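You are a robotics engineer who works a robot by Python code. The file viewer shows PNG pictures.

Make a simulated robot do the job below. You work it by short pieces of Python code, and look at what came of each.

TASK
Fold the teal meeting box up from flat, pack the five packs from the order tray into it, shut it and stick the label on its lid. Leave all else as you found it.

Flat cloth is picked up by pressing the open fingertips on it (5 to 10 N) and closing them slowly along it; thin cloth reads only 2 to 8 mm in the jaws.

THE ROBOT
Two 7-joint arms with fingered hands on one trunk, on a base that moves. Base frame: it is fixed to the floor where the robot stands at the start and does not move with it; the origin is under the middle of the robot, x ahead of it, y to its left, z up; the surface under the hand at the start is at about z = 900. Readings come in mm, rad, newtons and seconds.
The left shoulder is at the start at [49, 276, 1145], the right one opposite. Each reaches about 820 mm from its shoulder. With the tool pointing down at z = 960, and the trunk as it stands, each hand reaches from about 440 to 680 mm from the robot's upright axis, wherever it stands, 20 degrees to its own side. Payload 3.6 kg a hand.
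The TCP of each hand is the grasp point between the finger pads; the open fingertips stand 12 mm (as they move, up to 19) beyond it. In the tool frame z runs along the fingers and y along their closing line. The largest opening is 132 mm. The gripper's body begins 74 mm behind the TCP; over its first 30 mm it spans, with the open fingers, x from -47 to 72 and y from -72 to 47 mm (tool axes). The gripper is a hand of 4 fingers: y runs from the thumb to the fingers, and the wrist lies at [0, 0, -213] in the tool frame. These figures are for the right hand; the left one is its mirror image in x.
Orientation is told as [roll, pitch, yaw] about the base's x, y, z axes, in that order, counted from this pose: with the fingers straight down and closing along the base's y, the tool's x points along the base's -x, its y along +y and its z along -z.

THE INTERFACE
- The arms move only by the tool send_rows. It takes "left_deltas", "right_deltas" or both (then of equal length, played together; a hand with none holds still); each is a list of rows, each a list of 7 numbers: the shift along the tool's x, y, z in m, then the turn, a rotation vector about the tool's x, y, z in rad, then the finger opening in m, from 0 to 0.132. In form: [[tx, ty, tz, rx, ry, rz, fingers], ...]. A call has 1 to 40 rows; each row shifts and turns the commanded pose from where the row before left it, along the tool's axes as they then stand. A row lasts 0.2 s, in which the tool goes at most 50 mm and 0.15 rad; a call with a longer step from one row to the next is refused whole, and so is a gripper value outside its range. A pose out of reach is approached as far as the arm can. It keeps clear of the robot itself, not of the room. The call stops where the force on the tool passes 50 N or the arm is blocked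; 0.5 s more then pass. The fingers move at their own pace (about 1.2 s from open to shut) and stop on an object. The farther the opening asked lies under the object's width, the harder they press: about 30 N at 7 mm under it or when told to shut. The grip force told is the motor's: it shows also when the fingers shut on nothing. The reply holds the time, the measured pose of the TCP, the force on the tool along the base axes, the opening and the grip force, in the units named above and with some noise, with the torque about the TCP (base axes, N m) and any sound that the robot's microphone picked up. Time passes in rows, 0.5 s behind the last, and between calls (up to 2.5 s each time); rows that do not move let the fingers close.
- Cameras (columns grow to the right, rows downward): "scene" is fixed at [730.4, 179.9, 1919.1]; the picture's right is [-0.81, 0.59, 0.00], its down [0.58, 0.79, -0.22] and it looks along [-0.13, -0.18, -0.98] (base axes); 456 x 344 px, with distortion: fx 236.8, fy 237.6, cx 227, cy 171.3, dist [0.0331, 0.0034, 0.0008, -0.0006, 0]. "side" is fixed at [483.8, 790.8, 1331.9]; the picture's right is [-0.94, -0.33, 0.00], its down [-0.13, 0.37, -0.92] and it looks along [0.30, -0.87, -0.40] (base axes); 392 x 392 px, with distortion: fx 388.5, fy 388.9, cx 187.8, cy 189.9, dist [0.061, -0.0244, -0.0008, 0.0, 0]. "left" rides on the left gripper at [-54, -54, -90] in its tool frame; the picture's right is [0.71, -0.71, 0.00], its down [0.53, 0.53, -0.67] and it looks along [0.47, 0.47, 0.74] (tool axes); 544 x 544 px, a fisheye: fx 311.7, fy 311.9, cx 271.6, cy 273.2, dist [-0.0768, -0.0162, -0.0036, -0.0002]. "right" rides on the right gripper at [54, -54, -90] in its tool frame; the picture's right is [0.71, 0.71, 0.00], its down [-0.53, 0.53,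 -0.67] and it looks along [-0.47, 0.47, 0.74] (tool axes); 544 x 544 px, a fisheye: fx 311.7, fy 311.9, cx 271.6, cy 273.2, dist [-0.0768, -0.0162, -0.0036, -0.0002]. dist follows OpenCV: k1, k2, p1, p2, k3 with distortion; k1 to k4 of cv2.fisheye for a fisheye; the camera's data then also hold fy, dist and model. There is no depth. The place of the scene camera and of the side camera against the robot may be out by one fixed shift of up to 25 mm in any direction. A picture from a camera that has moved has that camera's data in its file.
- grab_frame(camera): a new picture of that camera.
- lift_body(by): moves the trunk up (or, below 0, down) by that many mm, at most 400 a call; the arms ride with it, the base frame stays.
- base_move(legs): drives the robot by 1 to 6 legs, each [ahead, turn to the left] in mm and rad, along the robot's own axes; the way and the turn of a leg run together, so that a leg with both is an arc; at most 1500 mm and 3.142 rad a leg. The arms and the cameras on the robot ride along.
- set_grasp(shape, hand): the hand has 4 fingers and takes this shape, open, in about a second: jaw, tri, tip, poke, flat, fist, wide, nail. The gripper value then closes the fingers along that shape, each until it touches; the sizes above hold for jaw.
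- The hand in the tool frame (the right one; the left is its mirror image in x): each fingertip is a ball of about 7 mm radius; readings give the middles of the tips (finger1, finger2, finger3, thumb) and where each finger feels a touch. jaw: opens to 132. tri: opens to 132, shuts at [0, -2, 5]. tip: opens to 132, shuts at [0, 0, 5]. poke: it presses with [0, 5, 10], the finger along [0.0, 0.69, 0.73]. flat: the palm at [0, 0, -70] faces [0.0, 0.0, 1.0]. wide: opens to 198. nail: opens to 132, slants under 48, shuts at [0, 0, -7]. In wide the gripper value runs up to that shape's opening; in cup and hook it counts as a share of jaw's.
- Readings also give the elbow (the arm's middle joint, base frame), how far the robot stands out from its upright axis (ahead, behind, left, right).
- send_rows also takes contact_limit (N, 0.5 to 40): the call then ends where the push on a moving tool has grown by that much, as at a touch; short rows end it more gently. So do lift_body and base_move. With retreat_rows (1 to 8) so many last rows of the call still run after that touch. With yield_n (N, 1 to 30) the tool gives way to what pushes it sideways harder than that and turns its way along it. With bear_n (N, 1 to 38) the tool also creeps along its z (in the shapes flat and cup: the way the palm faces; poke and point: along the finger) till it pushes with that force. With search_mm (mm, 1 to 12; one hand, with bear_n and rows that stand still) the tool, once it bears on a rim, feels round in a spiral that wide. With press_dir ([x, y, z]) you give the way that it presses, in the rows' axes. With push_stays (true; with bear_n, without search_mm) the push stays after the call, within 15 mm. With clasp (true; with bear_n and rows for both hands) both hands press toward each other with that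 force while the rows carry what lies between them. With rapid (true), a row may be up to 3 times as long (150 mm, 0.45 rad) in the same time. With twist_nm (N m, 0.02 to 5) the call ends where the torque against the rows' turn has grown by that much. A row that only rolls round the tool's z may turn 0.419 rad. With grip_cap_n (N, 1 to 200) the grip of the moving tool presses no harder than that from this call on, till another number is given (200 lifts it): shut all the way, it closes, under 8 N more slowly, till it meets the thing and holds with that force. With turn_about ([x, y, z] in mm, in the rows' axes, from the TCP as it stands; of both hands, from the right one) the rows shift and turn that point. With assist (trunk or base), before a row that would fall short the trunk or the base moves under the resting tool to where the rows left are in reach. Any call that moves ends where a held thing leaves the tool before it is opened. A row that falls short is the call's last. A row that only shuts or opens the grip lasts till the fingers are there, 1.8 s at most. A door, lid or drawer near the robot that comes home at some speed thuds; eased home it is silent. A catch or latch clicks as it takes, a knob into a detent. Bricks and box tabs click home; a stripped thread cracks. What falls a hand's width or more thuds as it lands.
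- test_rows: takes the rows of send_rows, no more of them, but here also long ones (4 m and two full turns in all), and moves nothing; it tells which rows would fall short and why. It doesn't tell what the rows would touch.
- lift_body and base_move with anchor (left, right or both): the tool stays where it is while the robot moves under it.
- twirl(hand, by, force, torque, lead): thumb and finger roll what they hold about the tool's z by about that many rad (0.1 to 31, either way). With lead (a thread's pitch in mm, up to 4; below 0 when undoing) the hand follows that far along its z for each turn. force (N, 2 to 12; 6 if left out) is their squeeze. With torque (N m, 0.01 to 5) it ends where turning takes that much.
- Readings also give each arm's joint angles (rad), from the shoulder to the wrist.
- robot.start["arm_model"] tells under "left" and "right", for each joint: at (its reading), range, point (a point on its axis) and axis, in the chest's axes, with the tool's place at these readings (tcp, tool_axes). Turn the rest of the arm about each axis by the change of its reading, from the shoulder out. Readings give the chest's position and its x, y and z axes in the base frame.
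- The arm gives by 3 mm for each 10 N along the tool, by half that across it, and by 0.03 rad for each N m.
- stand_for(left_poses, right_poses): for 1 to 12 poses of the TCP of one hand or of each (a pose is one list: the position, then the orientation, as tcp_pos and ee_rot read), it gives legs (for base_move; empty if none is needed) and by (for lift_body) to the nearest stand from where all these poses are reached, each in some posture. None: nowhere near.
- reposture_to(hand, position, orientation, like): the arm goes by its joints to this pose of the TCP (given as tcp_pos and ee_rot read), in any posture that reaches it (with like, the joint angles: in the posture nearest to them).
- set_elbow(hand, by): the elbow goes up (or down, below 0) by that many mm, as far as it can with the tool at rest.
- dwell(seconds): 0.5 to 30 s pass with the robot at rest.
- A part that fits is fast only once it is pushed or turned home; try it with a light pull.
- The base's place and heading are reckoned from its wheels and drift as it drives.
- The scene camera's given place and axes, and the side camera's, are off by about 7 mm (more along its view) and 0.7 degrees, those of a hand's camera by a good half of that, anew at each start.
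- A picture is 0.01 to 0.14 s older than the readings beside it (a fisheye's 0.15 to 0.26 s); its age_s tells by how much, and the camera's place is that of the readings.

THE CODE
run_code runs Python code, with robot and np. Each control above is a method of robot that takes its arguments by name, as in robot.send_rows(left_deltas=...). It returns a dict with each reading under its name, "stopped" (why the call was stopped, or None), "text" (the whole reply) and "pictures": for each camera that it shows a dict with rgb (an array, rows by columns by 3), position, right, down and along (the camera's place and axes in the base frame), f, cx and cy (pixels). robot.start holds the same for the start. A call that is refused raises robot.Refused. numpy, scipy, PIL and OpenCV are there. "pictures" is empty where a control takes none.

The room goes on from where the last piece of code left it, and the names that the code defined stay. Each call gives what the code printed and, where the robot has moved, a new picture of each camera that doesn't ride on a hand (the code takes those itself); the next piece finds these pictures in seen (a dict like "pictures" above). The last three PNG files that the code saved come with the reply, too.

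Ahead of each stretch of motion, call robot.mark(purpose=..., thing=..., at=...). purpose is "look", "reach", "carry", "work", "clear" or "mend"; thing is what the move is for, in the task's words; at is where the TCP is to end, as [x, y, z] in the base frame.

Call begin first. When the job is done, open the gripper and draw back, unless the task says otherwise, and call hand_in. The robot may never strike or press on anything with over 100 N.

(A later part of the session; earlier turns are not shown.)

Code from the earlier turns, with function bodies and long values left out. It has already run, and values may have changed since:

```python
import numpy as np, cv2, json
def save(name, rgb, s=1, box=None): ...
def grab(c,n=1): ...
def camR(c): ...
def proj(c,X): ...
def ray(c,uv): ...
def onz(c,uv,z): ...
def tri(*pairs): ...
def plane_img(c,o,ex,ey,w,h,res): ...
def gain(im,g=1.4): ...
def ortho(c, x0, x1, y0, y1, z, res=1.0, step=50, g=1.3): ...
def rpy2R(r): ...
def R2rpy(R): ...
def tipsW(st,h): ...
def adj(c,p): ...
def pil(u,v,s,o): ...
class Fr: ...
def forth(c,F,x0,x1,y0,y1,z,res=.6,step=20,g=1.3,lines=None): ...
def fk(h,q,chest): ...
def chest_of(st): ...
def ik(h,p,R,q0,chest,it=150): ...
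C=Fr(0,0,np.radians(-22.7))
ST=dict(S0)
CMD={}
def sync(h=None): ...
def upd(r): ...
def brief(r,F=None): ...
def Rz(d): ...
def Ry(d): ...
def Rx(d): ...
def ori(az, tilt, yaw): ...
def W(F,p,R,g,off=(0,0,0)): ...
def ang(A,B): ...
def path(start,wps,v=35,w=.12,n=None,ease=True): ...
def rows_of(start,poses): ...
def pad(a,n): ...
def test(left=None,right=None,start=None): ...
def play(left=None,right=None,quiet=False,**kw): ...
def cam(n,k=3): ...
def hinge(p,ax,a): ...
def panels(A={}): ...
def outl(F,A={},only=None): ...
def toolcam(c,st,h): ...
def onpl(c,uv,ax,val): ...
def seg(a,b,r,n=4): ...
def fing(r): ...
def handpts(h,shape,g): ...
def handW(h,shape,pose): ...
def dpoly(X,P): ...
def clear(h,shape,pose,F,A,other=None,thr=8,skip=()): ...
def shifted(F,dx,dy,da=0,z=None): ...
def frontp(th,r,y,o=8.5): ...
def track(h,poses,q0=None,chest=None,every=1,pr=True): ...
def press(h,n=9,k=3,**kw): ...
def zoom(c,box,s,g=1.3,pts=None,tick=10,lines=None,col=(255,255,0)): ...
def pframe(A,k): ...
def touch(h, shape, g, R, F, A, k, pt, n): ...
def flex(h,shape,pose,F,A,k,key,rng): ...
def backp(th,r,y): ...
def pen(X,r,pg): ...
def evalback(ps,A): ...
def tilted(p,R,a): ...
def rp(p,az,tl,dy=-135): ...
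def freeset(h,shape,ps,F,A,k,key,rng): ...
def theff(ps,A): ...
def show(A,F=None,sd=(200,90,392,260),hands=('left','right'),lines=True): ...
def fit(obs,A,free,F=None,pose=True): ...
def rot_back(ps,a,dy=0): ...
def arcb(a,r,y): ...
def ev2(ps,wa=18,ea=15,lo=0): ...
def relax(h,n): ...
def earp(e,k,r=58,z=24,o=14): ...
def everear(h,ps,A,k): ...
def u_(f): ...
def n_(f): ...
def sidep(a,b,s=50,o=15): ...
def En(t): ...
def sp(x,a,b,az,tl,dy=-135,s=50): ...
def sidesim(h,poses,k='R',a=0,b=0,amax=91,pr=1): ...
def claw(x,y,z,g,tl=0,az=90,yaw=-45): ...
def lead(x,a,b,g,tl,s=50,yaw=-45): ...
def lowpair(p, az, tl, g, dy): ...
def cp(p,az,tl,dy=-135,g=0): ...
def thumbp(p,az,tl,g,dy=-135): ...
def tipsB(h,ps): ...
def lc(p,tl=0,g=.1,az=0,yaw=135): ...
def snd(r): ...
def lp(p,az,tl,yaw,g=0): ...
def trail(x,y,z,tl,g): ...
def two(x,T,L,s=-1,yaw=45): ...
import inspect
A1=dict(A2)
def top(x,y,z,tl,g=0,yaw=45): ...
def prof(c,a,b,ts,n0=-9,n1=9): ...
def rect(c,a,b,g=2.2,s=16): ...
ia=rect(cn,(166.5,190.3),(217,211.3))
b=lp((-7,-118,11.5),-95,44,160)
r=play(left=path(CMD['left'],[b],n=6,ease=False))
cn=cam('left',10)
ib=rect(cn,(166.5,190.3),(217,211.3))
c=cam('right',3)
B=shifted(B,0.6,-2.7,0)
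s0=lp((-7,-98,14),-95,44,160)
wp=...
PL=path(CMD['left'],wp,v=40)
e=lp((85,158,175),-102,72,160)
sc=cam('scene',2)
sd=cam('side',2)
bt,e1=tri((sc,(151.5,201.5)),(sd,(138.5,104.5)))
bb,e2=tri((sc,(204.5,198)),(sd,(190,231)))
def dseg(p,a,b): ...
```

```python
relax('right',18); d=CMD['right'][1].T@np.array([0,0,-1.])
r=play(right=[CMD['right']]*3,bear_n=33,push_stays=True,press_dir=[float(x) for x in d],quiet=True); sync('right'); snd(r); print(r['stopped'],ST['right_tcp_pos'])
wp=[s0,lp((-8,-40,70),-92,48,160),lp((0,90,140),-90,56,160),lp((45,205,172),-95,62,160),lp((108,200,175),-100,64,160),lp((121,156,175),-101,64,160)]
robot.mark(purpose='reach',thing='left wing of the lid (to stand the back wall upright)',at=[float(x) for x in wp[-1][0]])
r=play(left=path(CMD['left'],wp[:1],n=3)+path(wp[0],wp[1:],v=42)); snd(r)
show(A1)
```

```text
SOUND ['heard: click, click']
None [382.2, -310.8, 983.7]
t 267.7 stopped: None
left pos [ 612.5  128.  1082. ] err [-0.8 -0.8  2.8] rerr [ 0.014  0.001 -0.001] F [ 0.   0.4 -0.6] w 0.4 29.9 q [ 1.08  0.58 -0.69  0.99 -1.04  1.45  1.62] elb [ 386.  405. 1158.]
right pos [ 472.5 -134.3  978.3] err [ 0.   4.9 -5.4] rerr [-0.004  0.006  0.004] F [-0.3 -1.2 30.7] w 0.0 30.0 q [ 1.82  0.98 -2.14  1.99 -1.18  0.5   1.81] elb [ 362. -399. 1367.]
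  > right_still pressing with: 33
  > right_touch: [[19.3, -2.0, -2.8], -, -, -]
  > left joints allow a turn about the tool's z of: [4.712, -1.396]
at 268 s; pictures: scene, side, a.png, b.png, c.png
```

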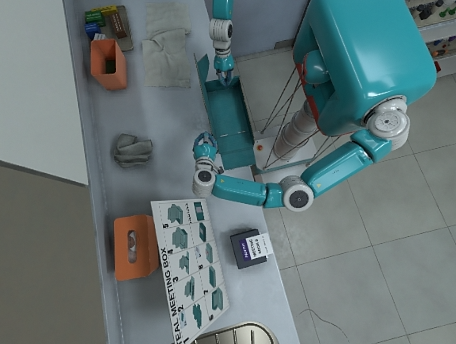

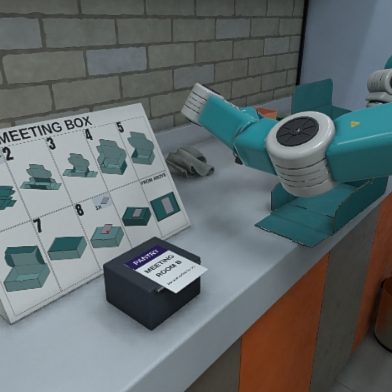

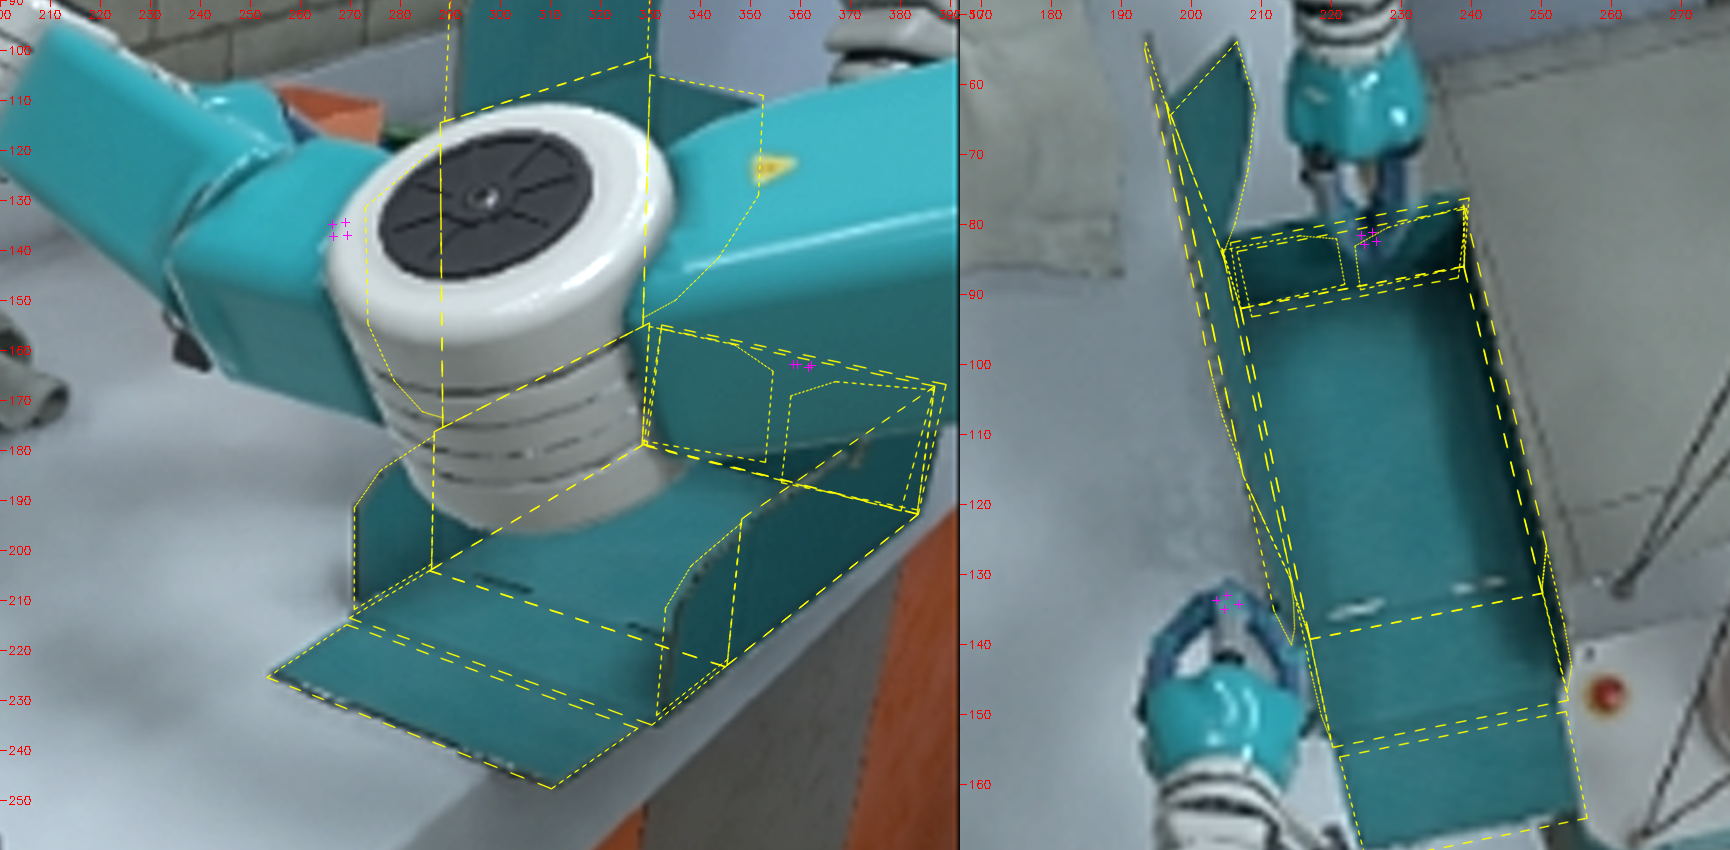

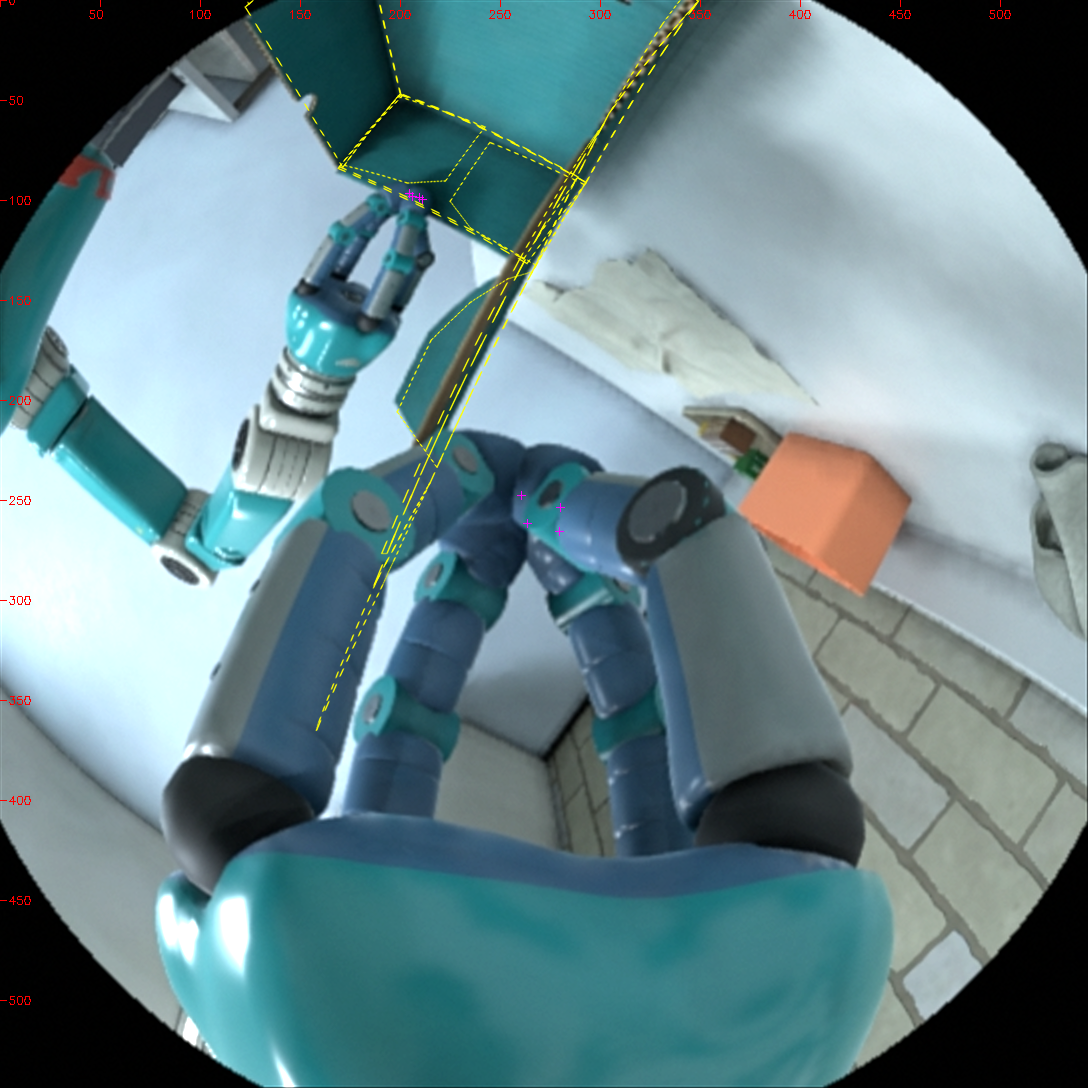

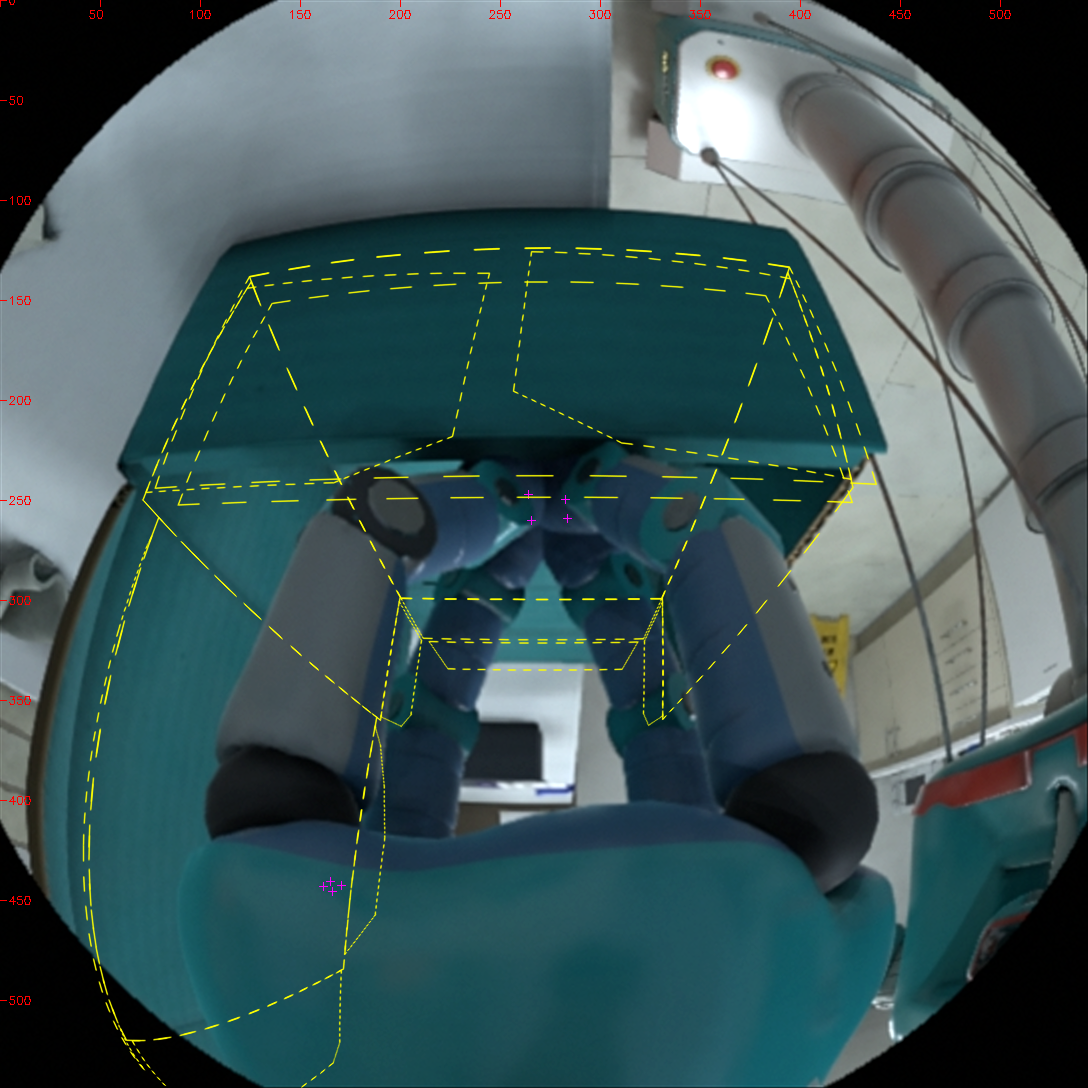

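```python
def ispose(x): return isinstance(x,tuple) and len(x)==3 and isinstance(x[0],np.ndarray) and isinstance(x[1],np.ndarray) and x[1].shape==(3,3)
for k,v in list(globals().items()):
    if isinstance(v,list) and v and all(ispose(x) for x in v):
        print(k,len(v))
        if len(v)<=12 and k not in('wp','P1','PR'):
            for p in v:
                z=C.R.T@p[1][:,2]; print('    ',C.l(p[0]+5*p[1][:,2]).round(),'az',round(np.degrees(np.arctan2(z[1],z[0]))),'tl',round(np.degrees(np.arccos(-z[2]))),'g',round(p[2],3))
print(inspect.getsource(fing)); print([round(x,1) for p in fing(7) for x in p],[round(x,1) for p in fing(45) for x in p],[round(x,1) for p in fing(73) for x in p])
```

```text
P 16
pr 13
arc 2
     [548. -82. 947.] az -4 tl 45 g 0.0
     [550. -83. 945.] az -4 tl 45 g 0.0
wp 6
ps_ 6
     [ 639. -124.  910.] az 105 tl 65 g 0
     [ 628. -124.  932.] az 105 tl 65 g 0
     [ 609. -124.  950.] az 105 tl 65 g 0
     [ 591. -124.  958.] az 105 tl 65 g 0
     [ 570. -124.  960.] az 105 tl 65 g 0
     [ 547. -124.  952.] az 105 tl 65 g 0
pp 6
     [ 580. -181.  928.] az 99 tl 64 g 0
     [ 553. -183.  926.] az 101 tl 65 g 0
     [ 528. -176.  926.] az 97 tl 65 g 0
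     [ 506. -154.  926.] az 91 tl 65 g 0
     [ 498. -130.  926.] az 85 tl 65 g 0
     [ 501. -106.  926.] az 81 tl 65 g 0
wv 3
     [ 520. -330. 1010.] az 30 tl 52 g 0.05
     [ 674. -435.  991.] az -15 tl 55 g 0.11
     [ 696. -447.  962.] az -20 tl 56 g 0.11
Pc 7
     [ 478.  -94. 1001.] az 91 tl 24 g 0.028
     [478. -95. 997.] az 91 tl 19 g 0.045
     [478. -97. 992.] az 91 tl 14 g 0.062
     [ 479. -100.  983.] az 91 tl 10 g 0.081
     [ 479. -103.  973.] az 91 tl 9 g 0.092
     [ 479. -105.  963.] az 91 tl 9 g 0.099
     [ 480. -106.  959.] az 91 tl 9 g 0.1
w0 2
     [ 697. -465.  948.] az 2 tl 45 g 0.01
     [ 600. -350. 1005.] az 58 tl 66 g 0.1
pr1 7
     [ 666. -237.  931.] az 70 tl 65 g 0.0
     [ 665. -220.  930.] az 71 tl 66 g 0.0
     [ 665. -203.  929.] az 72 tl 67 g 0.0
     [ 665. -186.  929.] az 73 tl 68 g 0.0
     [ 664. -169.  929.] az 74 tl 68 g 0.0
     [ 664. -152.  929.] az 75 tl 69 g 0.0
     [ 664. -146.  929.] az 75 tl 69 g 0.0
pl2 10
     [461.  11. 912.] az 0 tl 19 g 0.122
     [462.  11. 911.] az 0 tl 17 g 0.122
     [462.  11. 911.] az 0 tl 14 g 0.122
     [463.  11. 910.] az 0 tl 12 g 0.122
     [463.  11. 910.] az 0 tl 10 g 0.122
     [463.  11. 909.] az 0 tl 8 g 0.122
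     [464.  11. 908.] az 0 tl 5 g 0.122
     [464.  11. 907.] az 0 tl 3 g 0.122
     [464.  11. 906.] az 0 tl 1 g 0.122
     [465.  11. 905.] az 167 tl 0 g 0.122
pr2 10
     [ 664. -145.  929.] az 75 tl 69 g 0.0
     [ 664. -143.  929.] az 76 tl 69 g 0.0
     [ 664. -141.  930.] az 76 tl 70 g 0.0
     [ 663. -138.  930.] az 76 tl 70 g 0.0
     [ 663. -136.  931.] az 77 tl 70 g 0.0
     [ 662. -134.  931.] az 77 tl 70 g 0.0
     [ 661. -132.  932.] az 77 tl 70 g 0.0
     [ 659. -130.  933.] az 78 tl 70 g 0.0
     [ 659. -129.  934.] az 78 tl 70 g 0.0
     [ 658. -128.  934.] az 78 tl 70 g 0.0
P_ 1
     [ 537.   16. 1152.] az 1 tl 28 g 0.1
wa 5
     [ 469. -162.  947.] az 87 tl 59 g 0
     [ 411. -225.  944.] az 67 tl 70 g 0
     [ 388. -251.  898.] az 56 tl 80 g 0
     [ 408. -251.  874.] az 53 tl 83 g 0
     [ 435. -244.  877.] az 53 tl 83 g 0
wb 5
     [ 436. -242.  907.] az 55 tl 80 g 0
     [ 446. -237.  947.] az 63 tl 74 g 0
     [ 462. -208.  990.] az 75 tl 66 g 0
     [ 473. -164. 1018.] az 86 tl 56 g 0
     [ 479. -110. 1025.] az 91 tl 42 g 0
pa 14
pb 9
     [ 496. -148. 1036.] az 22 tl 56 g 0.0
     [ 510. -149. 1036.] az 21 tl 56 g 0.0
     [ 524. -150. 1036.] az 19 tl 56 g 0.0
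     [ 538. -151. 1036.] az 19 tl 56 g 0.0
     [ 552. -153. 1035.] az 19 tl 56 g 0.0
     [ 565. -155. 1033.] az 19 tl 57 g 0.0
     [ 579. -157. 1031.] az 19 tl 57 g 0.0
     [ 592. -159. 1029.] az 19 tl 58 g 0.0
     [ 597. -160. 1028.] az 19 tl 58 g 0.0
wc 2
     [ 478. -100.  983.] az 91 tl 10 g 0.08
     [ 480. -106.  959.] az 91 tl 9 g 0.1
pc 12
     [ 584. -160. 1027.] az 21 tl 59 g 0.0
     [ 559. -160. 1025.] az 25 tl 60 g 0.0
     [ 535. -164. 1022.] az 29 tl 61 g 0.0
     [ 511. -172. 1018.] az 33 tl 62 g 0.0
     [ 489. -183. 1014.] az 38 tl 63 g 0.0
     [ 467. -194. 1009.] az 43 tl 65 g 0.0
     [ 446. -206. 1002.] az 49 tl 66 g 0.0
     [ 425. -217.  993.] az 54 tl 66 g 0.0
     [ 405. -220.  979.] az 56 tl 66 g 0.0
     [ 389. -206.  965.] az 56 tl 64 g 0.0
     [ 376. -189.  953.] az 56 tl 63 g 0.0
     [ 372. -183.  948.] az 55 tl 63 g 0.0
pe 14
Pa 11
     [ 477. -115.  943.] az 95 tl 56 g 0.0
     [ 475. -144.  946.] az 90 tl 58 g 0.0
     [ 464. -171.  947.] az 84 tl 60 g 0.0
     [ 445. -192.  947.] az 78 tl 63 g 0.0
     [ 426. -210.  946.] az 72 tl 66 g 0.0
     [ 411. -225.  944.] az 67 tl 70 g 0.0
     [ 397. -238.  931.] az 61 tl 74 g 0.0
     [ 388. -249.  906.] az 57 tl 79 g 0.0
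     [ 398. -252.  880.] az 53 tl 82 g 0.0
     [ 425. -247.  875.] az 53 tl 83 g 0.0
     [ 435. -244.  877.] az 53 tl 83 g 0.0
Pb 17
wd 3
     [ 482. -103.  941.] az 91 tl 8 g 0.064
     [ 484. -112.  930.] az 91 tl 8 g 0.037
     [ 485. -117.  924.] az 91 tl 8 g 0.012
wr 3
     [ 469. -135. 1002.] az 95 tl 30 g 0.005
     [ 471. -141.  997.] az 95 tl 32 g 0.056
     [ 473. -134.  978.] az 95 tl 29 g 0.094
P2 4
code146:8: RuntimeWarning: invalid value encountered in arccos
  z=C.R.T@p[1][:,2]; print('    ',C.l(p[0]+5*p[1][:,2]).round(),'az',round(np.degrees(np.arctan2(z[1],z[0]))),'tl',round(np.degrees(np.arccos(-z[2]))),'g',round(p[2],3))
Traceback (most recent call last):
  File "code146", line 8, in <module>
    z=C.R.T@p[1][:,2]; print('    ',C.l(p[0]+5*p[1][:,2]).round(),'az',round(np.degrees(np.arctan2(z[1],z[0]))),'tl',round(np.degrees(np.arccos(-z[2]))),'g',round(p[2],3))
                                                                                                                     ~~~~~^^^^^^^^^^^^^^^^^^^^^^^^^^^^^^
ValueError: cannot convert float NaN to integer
at 268 s; pictures: none, as the robot has not moved
```

```python
obs=[('r',232,244,'outR',1),('r',792,229,'outR',0),('r',887,449,'outR',3),('r',520,208,'outR',(0,1)),
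('d',268,677,'inL',2),('d',551,790,'inL',3),('d',355,512,'ebL',2),('d',355,607,'ebL',1),('d',668,720,'efL',1),('d',458,50,'tuck',(0,1)),
('l',404,95,'floor',0),('l',340,168,'front',0),('s',1585,815,'inL',3)]
B2,A2=fit(obs,A1,['back','front'])
B=B2; A1.update(back=A2['back'],front=A2['front'],outR=90,inR=180)
def pushed(pose,key,A,lo=0,hi=150,h='left'):
    P,l=handW(h,'jaw',pose); X=B.l(P[:,:3]); best=None
    for e in np.arange(hi,lo-1,-1.):
        d=dpoly(X,panels({**A,key:e})[key])-P[:,3]-1.2
        if d.min()<0: i=d.argmin(); return e,str(l[i]),X[i].round().tolist()
    return None
for k in('ebL','efL'):
    for e in(0,30,60,90,118):
        az=-92 if k=='ebL' else -88
        ps=lp(earp(e,k,54,18,17),az,44,az+225); print(k,e,np.round(earp(e,k,54,18,17)),pushed(ps,k,A1),clear('left','jaw',ps,B,{**A1,k:e,**({'ebL':95} if k=='efL' else {})},thr=10,skip=(k,)))
```

```text
shift [ 1.2 -9.2  0.3] {'back': 58.3, 'front': 87.8} C [486.7 -36.5 902. ] -1.8
res [[1.0, 3.3], [-0.3, 3.1], [0.2, 1.6], [3.4, 0.0], [3.1, -2.1], [3.3, -3.2], [-12.3, -2.9], [1.9, -1.4], [-0.7, -4.1], [-0.3, 0.0], [-0.5, 3.9], [-0.4, 0.9], [-0.8, -5.0]]
ebL 0 [ 92. 170.  18.] (np.float64(32.0), 'f1', [74.0, 181.0, 56.0]) {'counter': (10, 'tip0')}
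ebL 30 [ 63. 171.  18.] (np.float64(37.0), 'f1', [51.0, 181.0, 44.0]) {'outL': (6, 'tip0'), 'counter': (10, 'tip0')}
ebL 60 [ 37. 158.  18.] (np.float64(56.0), 'f1', [32.0, 160.0, 27.0]) {'outL': (6, 'tip0'), 'counter': (10, 'tip0')}
ebL 90 [ 21. 133.  18.] (np.float64(76.0), 'f2', [26.0, 135.0, 27.0]) {'outL': (6, 'tip0'), 'counter': (10, 'tip0')}
ebL 118 [ 19. 106.  18.] (np.float64(102.0), 'f2', [24.0, 107.0, 27.0]) {'floor': (6, 'tip0'), 'outL': (9, 'tip0'), 'counter': (10, 'tip0')}
efL 0 [-92. 170.  18.] (np.float64(11.0), 'f2', [-74.0, 181.0, 56.0]) {}
efL 30 [-63. 171.  18.] (np.float64(33.0), 'f2', [-44.0, 183.0, 56.0]) {'outL': (6, 'tip0')}
efL 60 [-37. 158.  18.] (np.float64(57.0), 'tip2', [-32.0, 154.0, 21.0]) {'outL': (6, 'tip0'), 'counter': (10, 'tip3')}
efL 90 [-21. 133.  18.] (np.float64(84.0), 'tip2', [-16.0, 130.0, 21.0]) {'outL': (6, 'tip0'), 'counter': (10, 'tip0')}
efL 118 [-19. 106.  18.] (np.float64(113.0), 'tip1', [-24.0, 102.0, 21.0]) {'floor': (6, 'tip0'), 'outL': (9, 'tip3'), 'counter': (10, 'tip0')}
at 268 s; pictures: none, as the robot has not moved
```

```python
A1.update(back=86.5,front=90)
obs=[('r',232,244,'outR',1),('r',792,229,'outR',0),('r',887,449,'outR',3),('r',520,208,'outR',(0,1)),
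('d',268,677,'inL',2),('d',551,790,'inL',3),('d',355,512,'ebL',2),('d',355,607,'ebL',1),('d',668,720,'efL',1),('d',458,50,'tuck',(4,5)),
('l',404,95,'floor',0),('l',340,168,'front',0),('s',1585,815,'inL',3)]
B2,A2=fit(obs,A1,['back','front'])
B=B2; A1.update(back=A2['back'],front=A2['front'])
show(A1)
```

```text
shift [ 0.4  0.6 -0.2] {'back': 85.9, 'front': 88.1} C [487.1 -35.9 902. ] -2.0
res [[1.1, 3.6], [-0.4, 3.8], [-0.7, 2.9], [3.9, 0.0], [2.1, -2.4], [2.0, -3.3], [2.3, -3.6], [1.9, -1.5], [-1.8, -4.1], [-0.3, 0.0], [-0.6, 3.5], [-0.4, 0.7], [-1.6, -4.2]]
at 268 s; pictures: a.png, b.png, c.png
```

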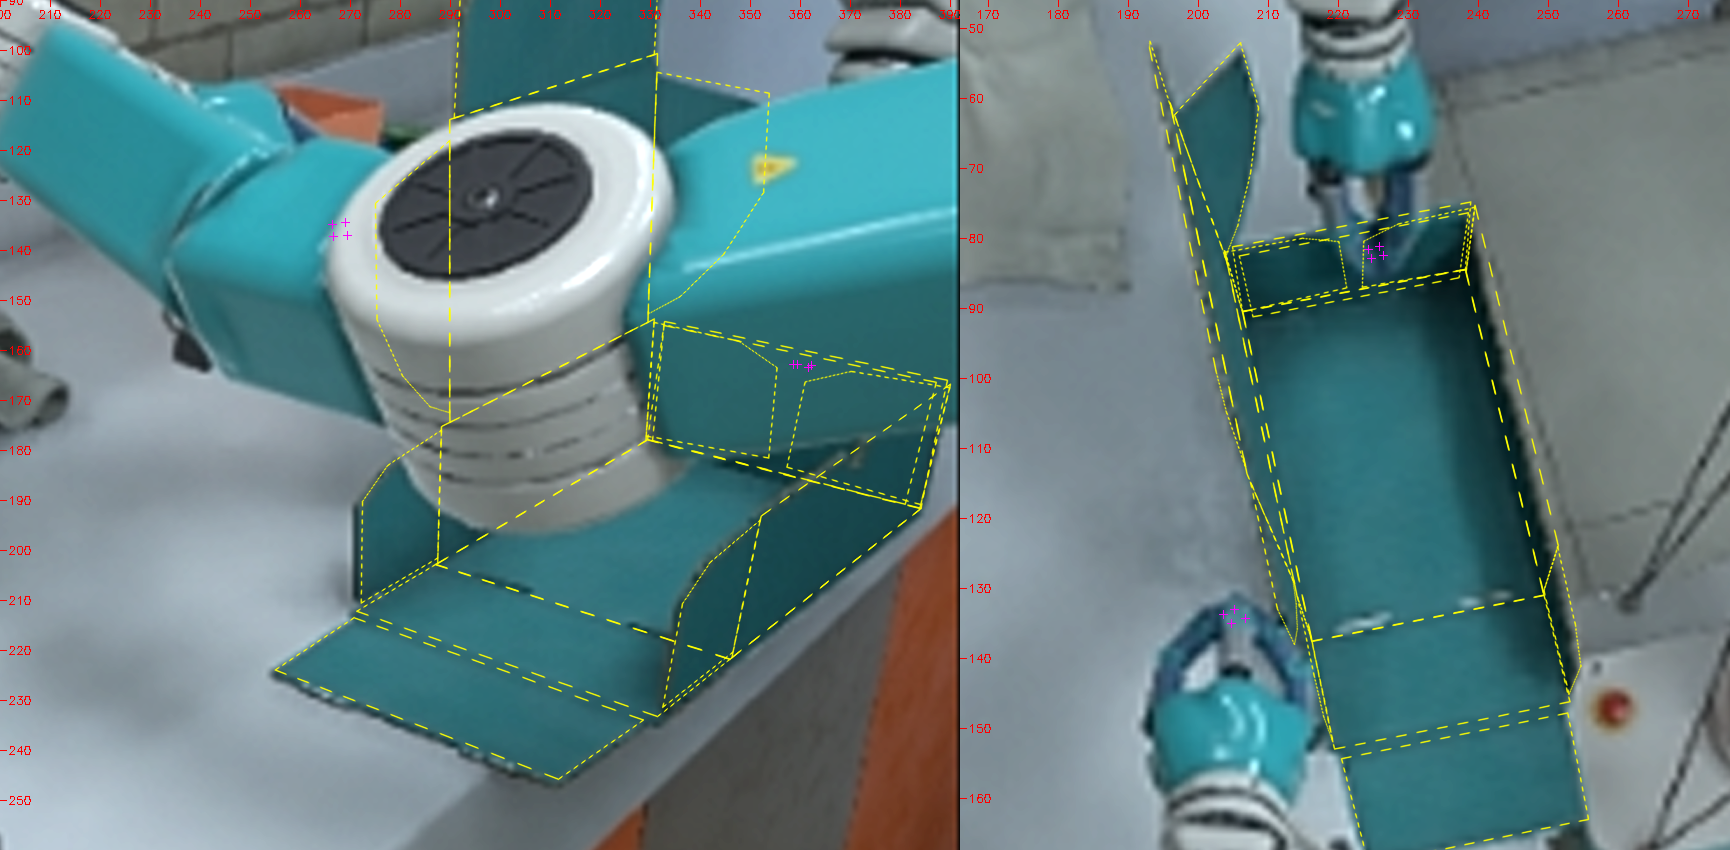

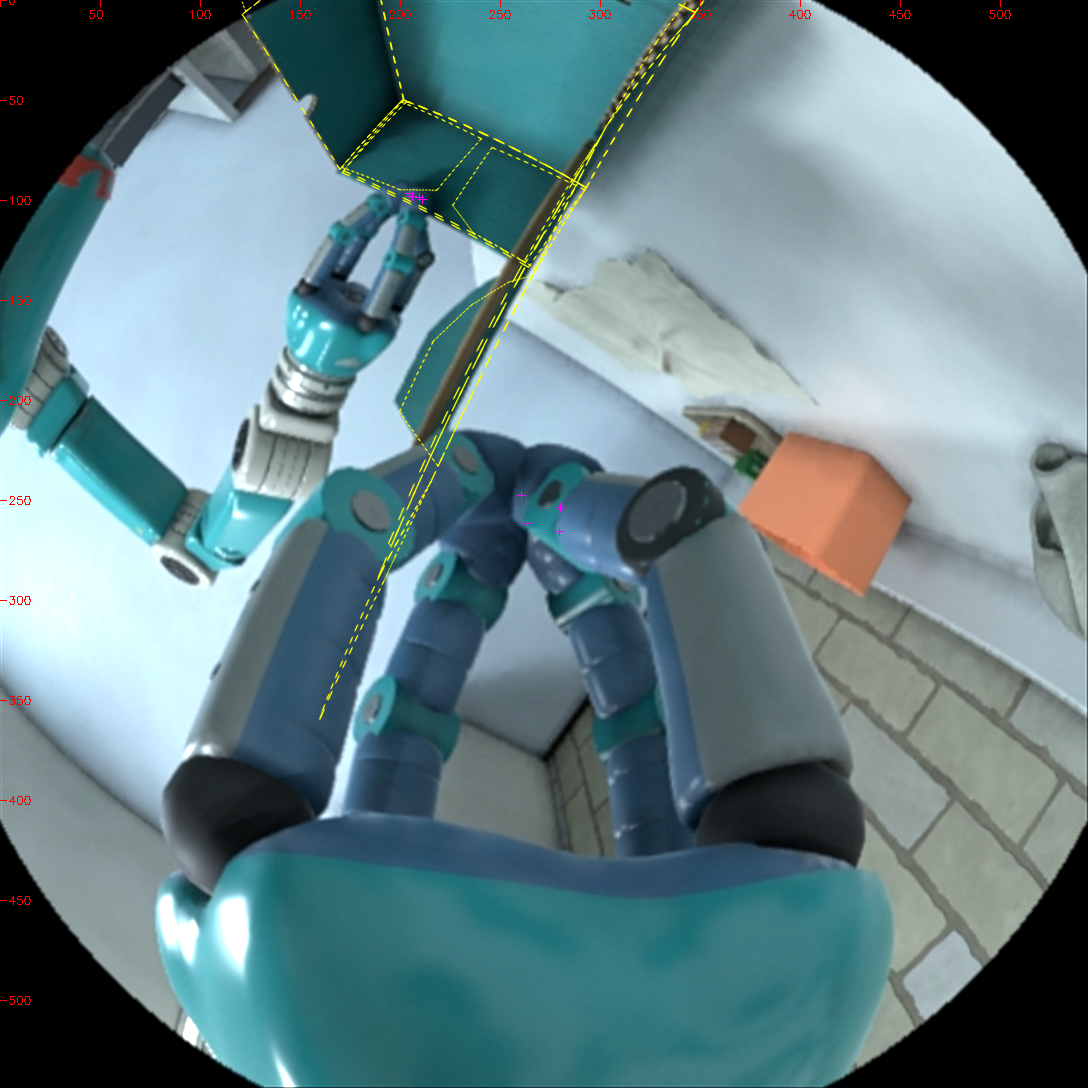

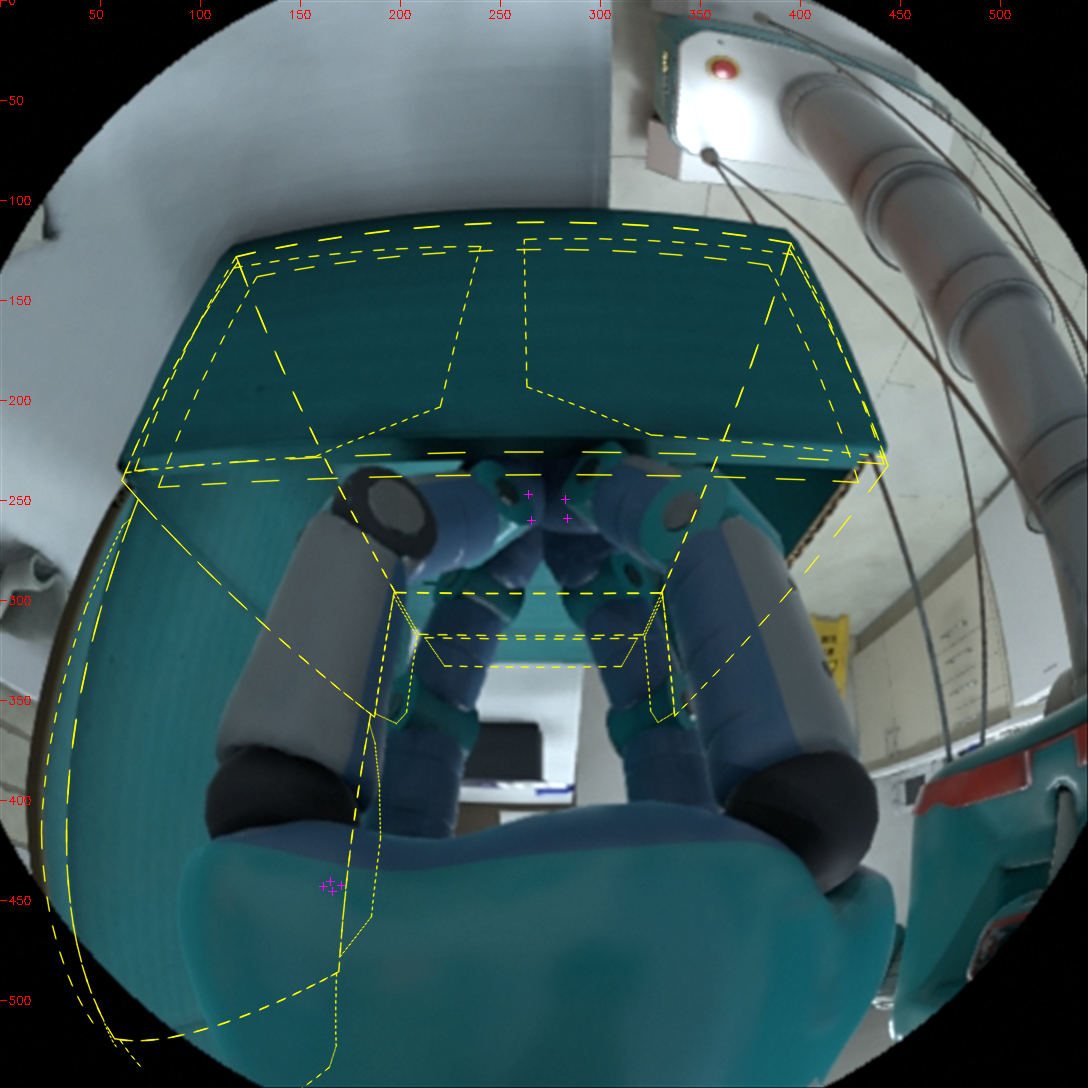

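```python
B=shifted(B,0,2,0); A1.update(back=86,front=90.5)
for k in('ebL','efL'):
    for e in(0,30,60,90,121):
        az=-92 if k=='ebL' else -88
        ps=lp(earp(e,k,54,18,14),az,44,az+225); print(k,e,np.round(earp(e,k,54,18,14)),pushed(ps,k,A1),clear('left','jaw',ps,B,{**A1,k:e,**({'ebL':95} if k=='efL' else {})},thr=10,skip=(k,)))
e0=lp((122,170,19),-94,44,133)
PLx=path(CMD['left'],[lp((126,172,110),-98,54,146),e0],v=35)
print([clear('left','jaw',p,B,A1,thr=8) for p in PLx])
pm=np.array(ST['right_tcp_pos'],float); relax('right',24); R=CMD['right'][1]
h0=lp((14,-30,11),90,0,35)
PRx=path(CMD['right'],[(pm+B.R@np.array([0,4,7.]),R,0),lp((4,-62,62),90,10,41),h0],v=28)
print([clear('right','jaw',p,B,A1,thr=8) for p in PRx])
test(left=PLx,right=PRx)
```

```text
ebL 0 [ 89. 170.  18.] (np.float64(16.0), 'f1', [71.0, 181.0, 56.0]) {'outL': (9, 'tip0'), 'counter': (10, 'tip0')}
ebL 30 [ 60. 170.  18.] (np.float64(36.0), 'f1', [42.0, 181.0, 56.0]) {'outL': (6, 'tip0'), 'counter': (10, 'tip0')}
ebL 60 [ 35. 155.  18.] (np.float64(60.0), 'tip1', [30.0, 152.0, 21.0]) {'outL': (6, 'tip0'), 'counter': (10, 'tip0')}
ebL 90 [ 21. 130.  18.] (np.float64(87.0), 'tip1', [16.0, 127.0, 21.0]) {'outL': (6, 'tip0'), 'counter': (10, 'tip0')}
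ebL 121 [ 22. 100.  18.] (np.float64(119.0), 'tip2', [26.0, 96.0, 21.0]) {'floor': (6, 'tip0'), 'counter': (10, 'tip0')}
efL 0 [-89. 170.  18.] (np.float64(12.0), 'f2', [-71.0, 181.0, 56.0]) {'outL': (9, 'tip3')}
efL 30 [-60. 170.  18.] (np.float64(34.0), 'f2', [-42.0, 181.0, 56.0]) {'outL': (6, 'tip0')}
efL 60 [-35. 155.  18.] (np.float64(60.0), 'tip2', [-30.0, 152.0, 21.0]) {'outL': (6, 'tip0'), 'counter': (10, 'tip3')}
efL 90 [-21. 130.  18.] (np.float64(87.0), 'tip2', [-16.0, 127.0, 21.0]) {'outL': (6, 'tip0'), 'counter': (10, 'tip0')}
efL 121 [-22. 100.  18.] (np.float64(120.0), 'tip1', [-26.0, 96.0, 21.0]) {'floor': (6, 'tip0'), 'ebL': (3, 'f2'), 'counter': (10, 'tip0')}
[{}, {}, {}, {}, {}, {}, {}]
[{'outR': (6, 'f3'), 'inR': (-1, 'f3')}, {}, {}, {}, {}, {'floor': (3, 'tip0'), 'counter': (6, 'tip0')}]
TEST 7 every row is in reach
left fingertips at the last pose, as now bent (base frame): [[615.0, -110.0, 921.0], [613.0, -116.0, 925.0], [619.0, -120.0, 926.0], [621.0, -114.0, 922.0]]
right fingertips at the last pose, as now bent (base frame): [[430.0, -254.0, 914.0], [433.0, -249.0, 912.0], [439.0, -253.0, 912.0], [435.0, -258.0, 913.0]]
at 268 s; pictures: scene, side
```

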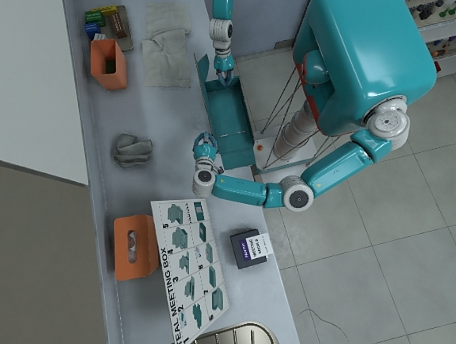

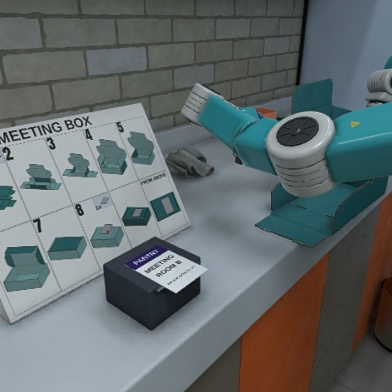

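```python
PRx=path(CMD['right'],[(pm+B.R@np.array([0,4,7.]),R,0),lp((4,-62,62),90,10,41),lp((14,-30,13),90,0,35)],v=28,n=9)
PLx=path(CMD['left'],[lp((126,172,110),-98,54,146),e0],v=35,n=9)
robot.mark(purpose='reach',thing='floor of the box and its back-left ear',at=[float(x) for x in e0[0]])
r=play(left=PLx,right=PRx,quiet=True); snd(r); print(r['stopped'])
if not r['stopped']:
    r=press('right',18); snd(r)
show(A1)
```

```text
None
t 271.6 stopped: None
left pos [611.5 136.9 925.6] err [-3.8  1.7  1. ] rerr [0.015 0.001 0.001] F [-1.4 -0.4 -0.5] w 0.4 29.9 q [ 0.96  0.53 -0.83  1.03 -1.4   1.24  1.11] elb [ 367.  407. 1117.]
right pos [500.2 -66.1 915.6] err [ 0.  -1.8 -4.4] rerr [ 0.008 -0.005  0.004] F [-2.8 -3.1 21. ] w 0.0 29.9 q [ 1.87  0.43 -2.22  1.64 -1.16  0.67  2.24] elb [ 414. -239. 1344.]
  > left_mean force: [-0.14, 0.14, -0.13]
  > right_mean force: [-2.34, -1.78, 12.35]
  > right_still pressing with: 18
  > right joints allow a turn about the tool's z of: [1.222, -5.236]
at 272 s; pictures: scene, side, a.png, b.png, c.png
```

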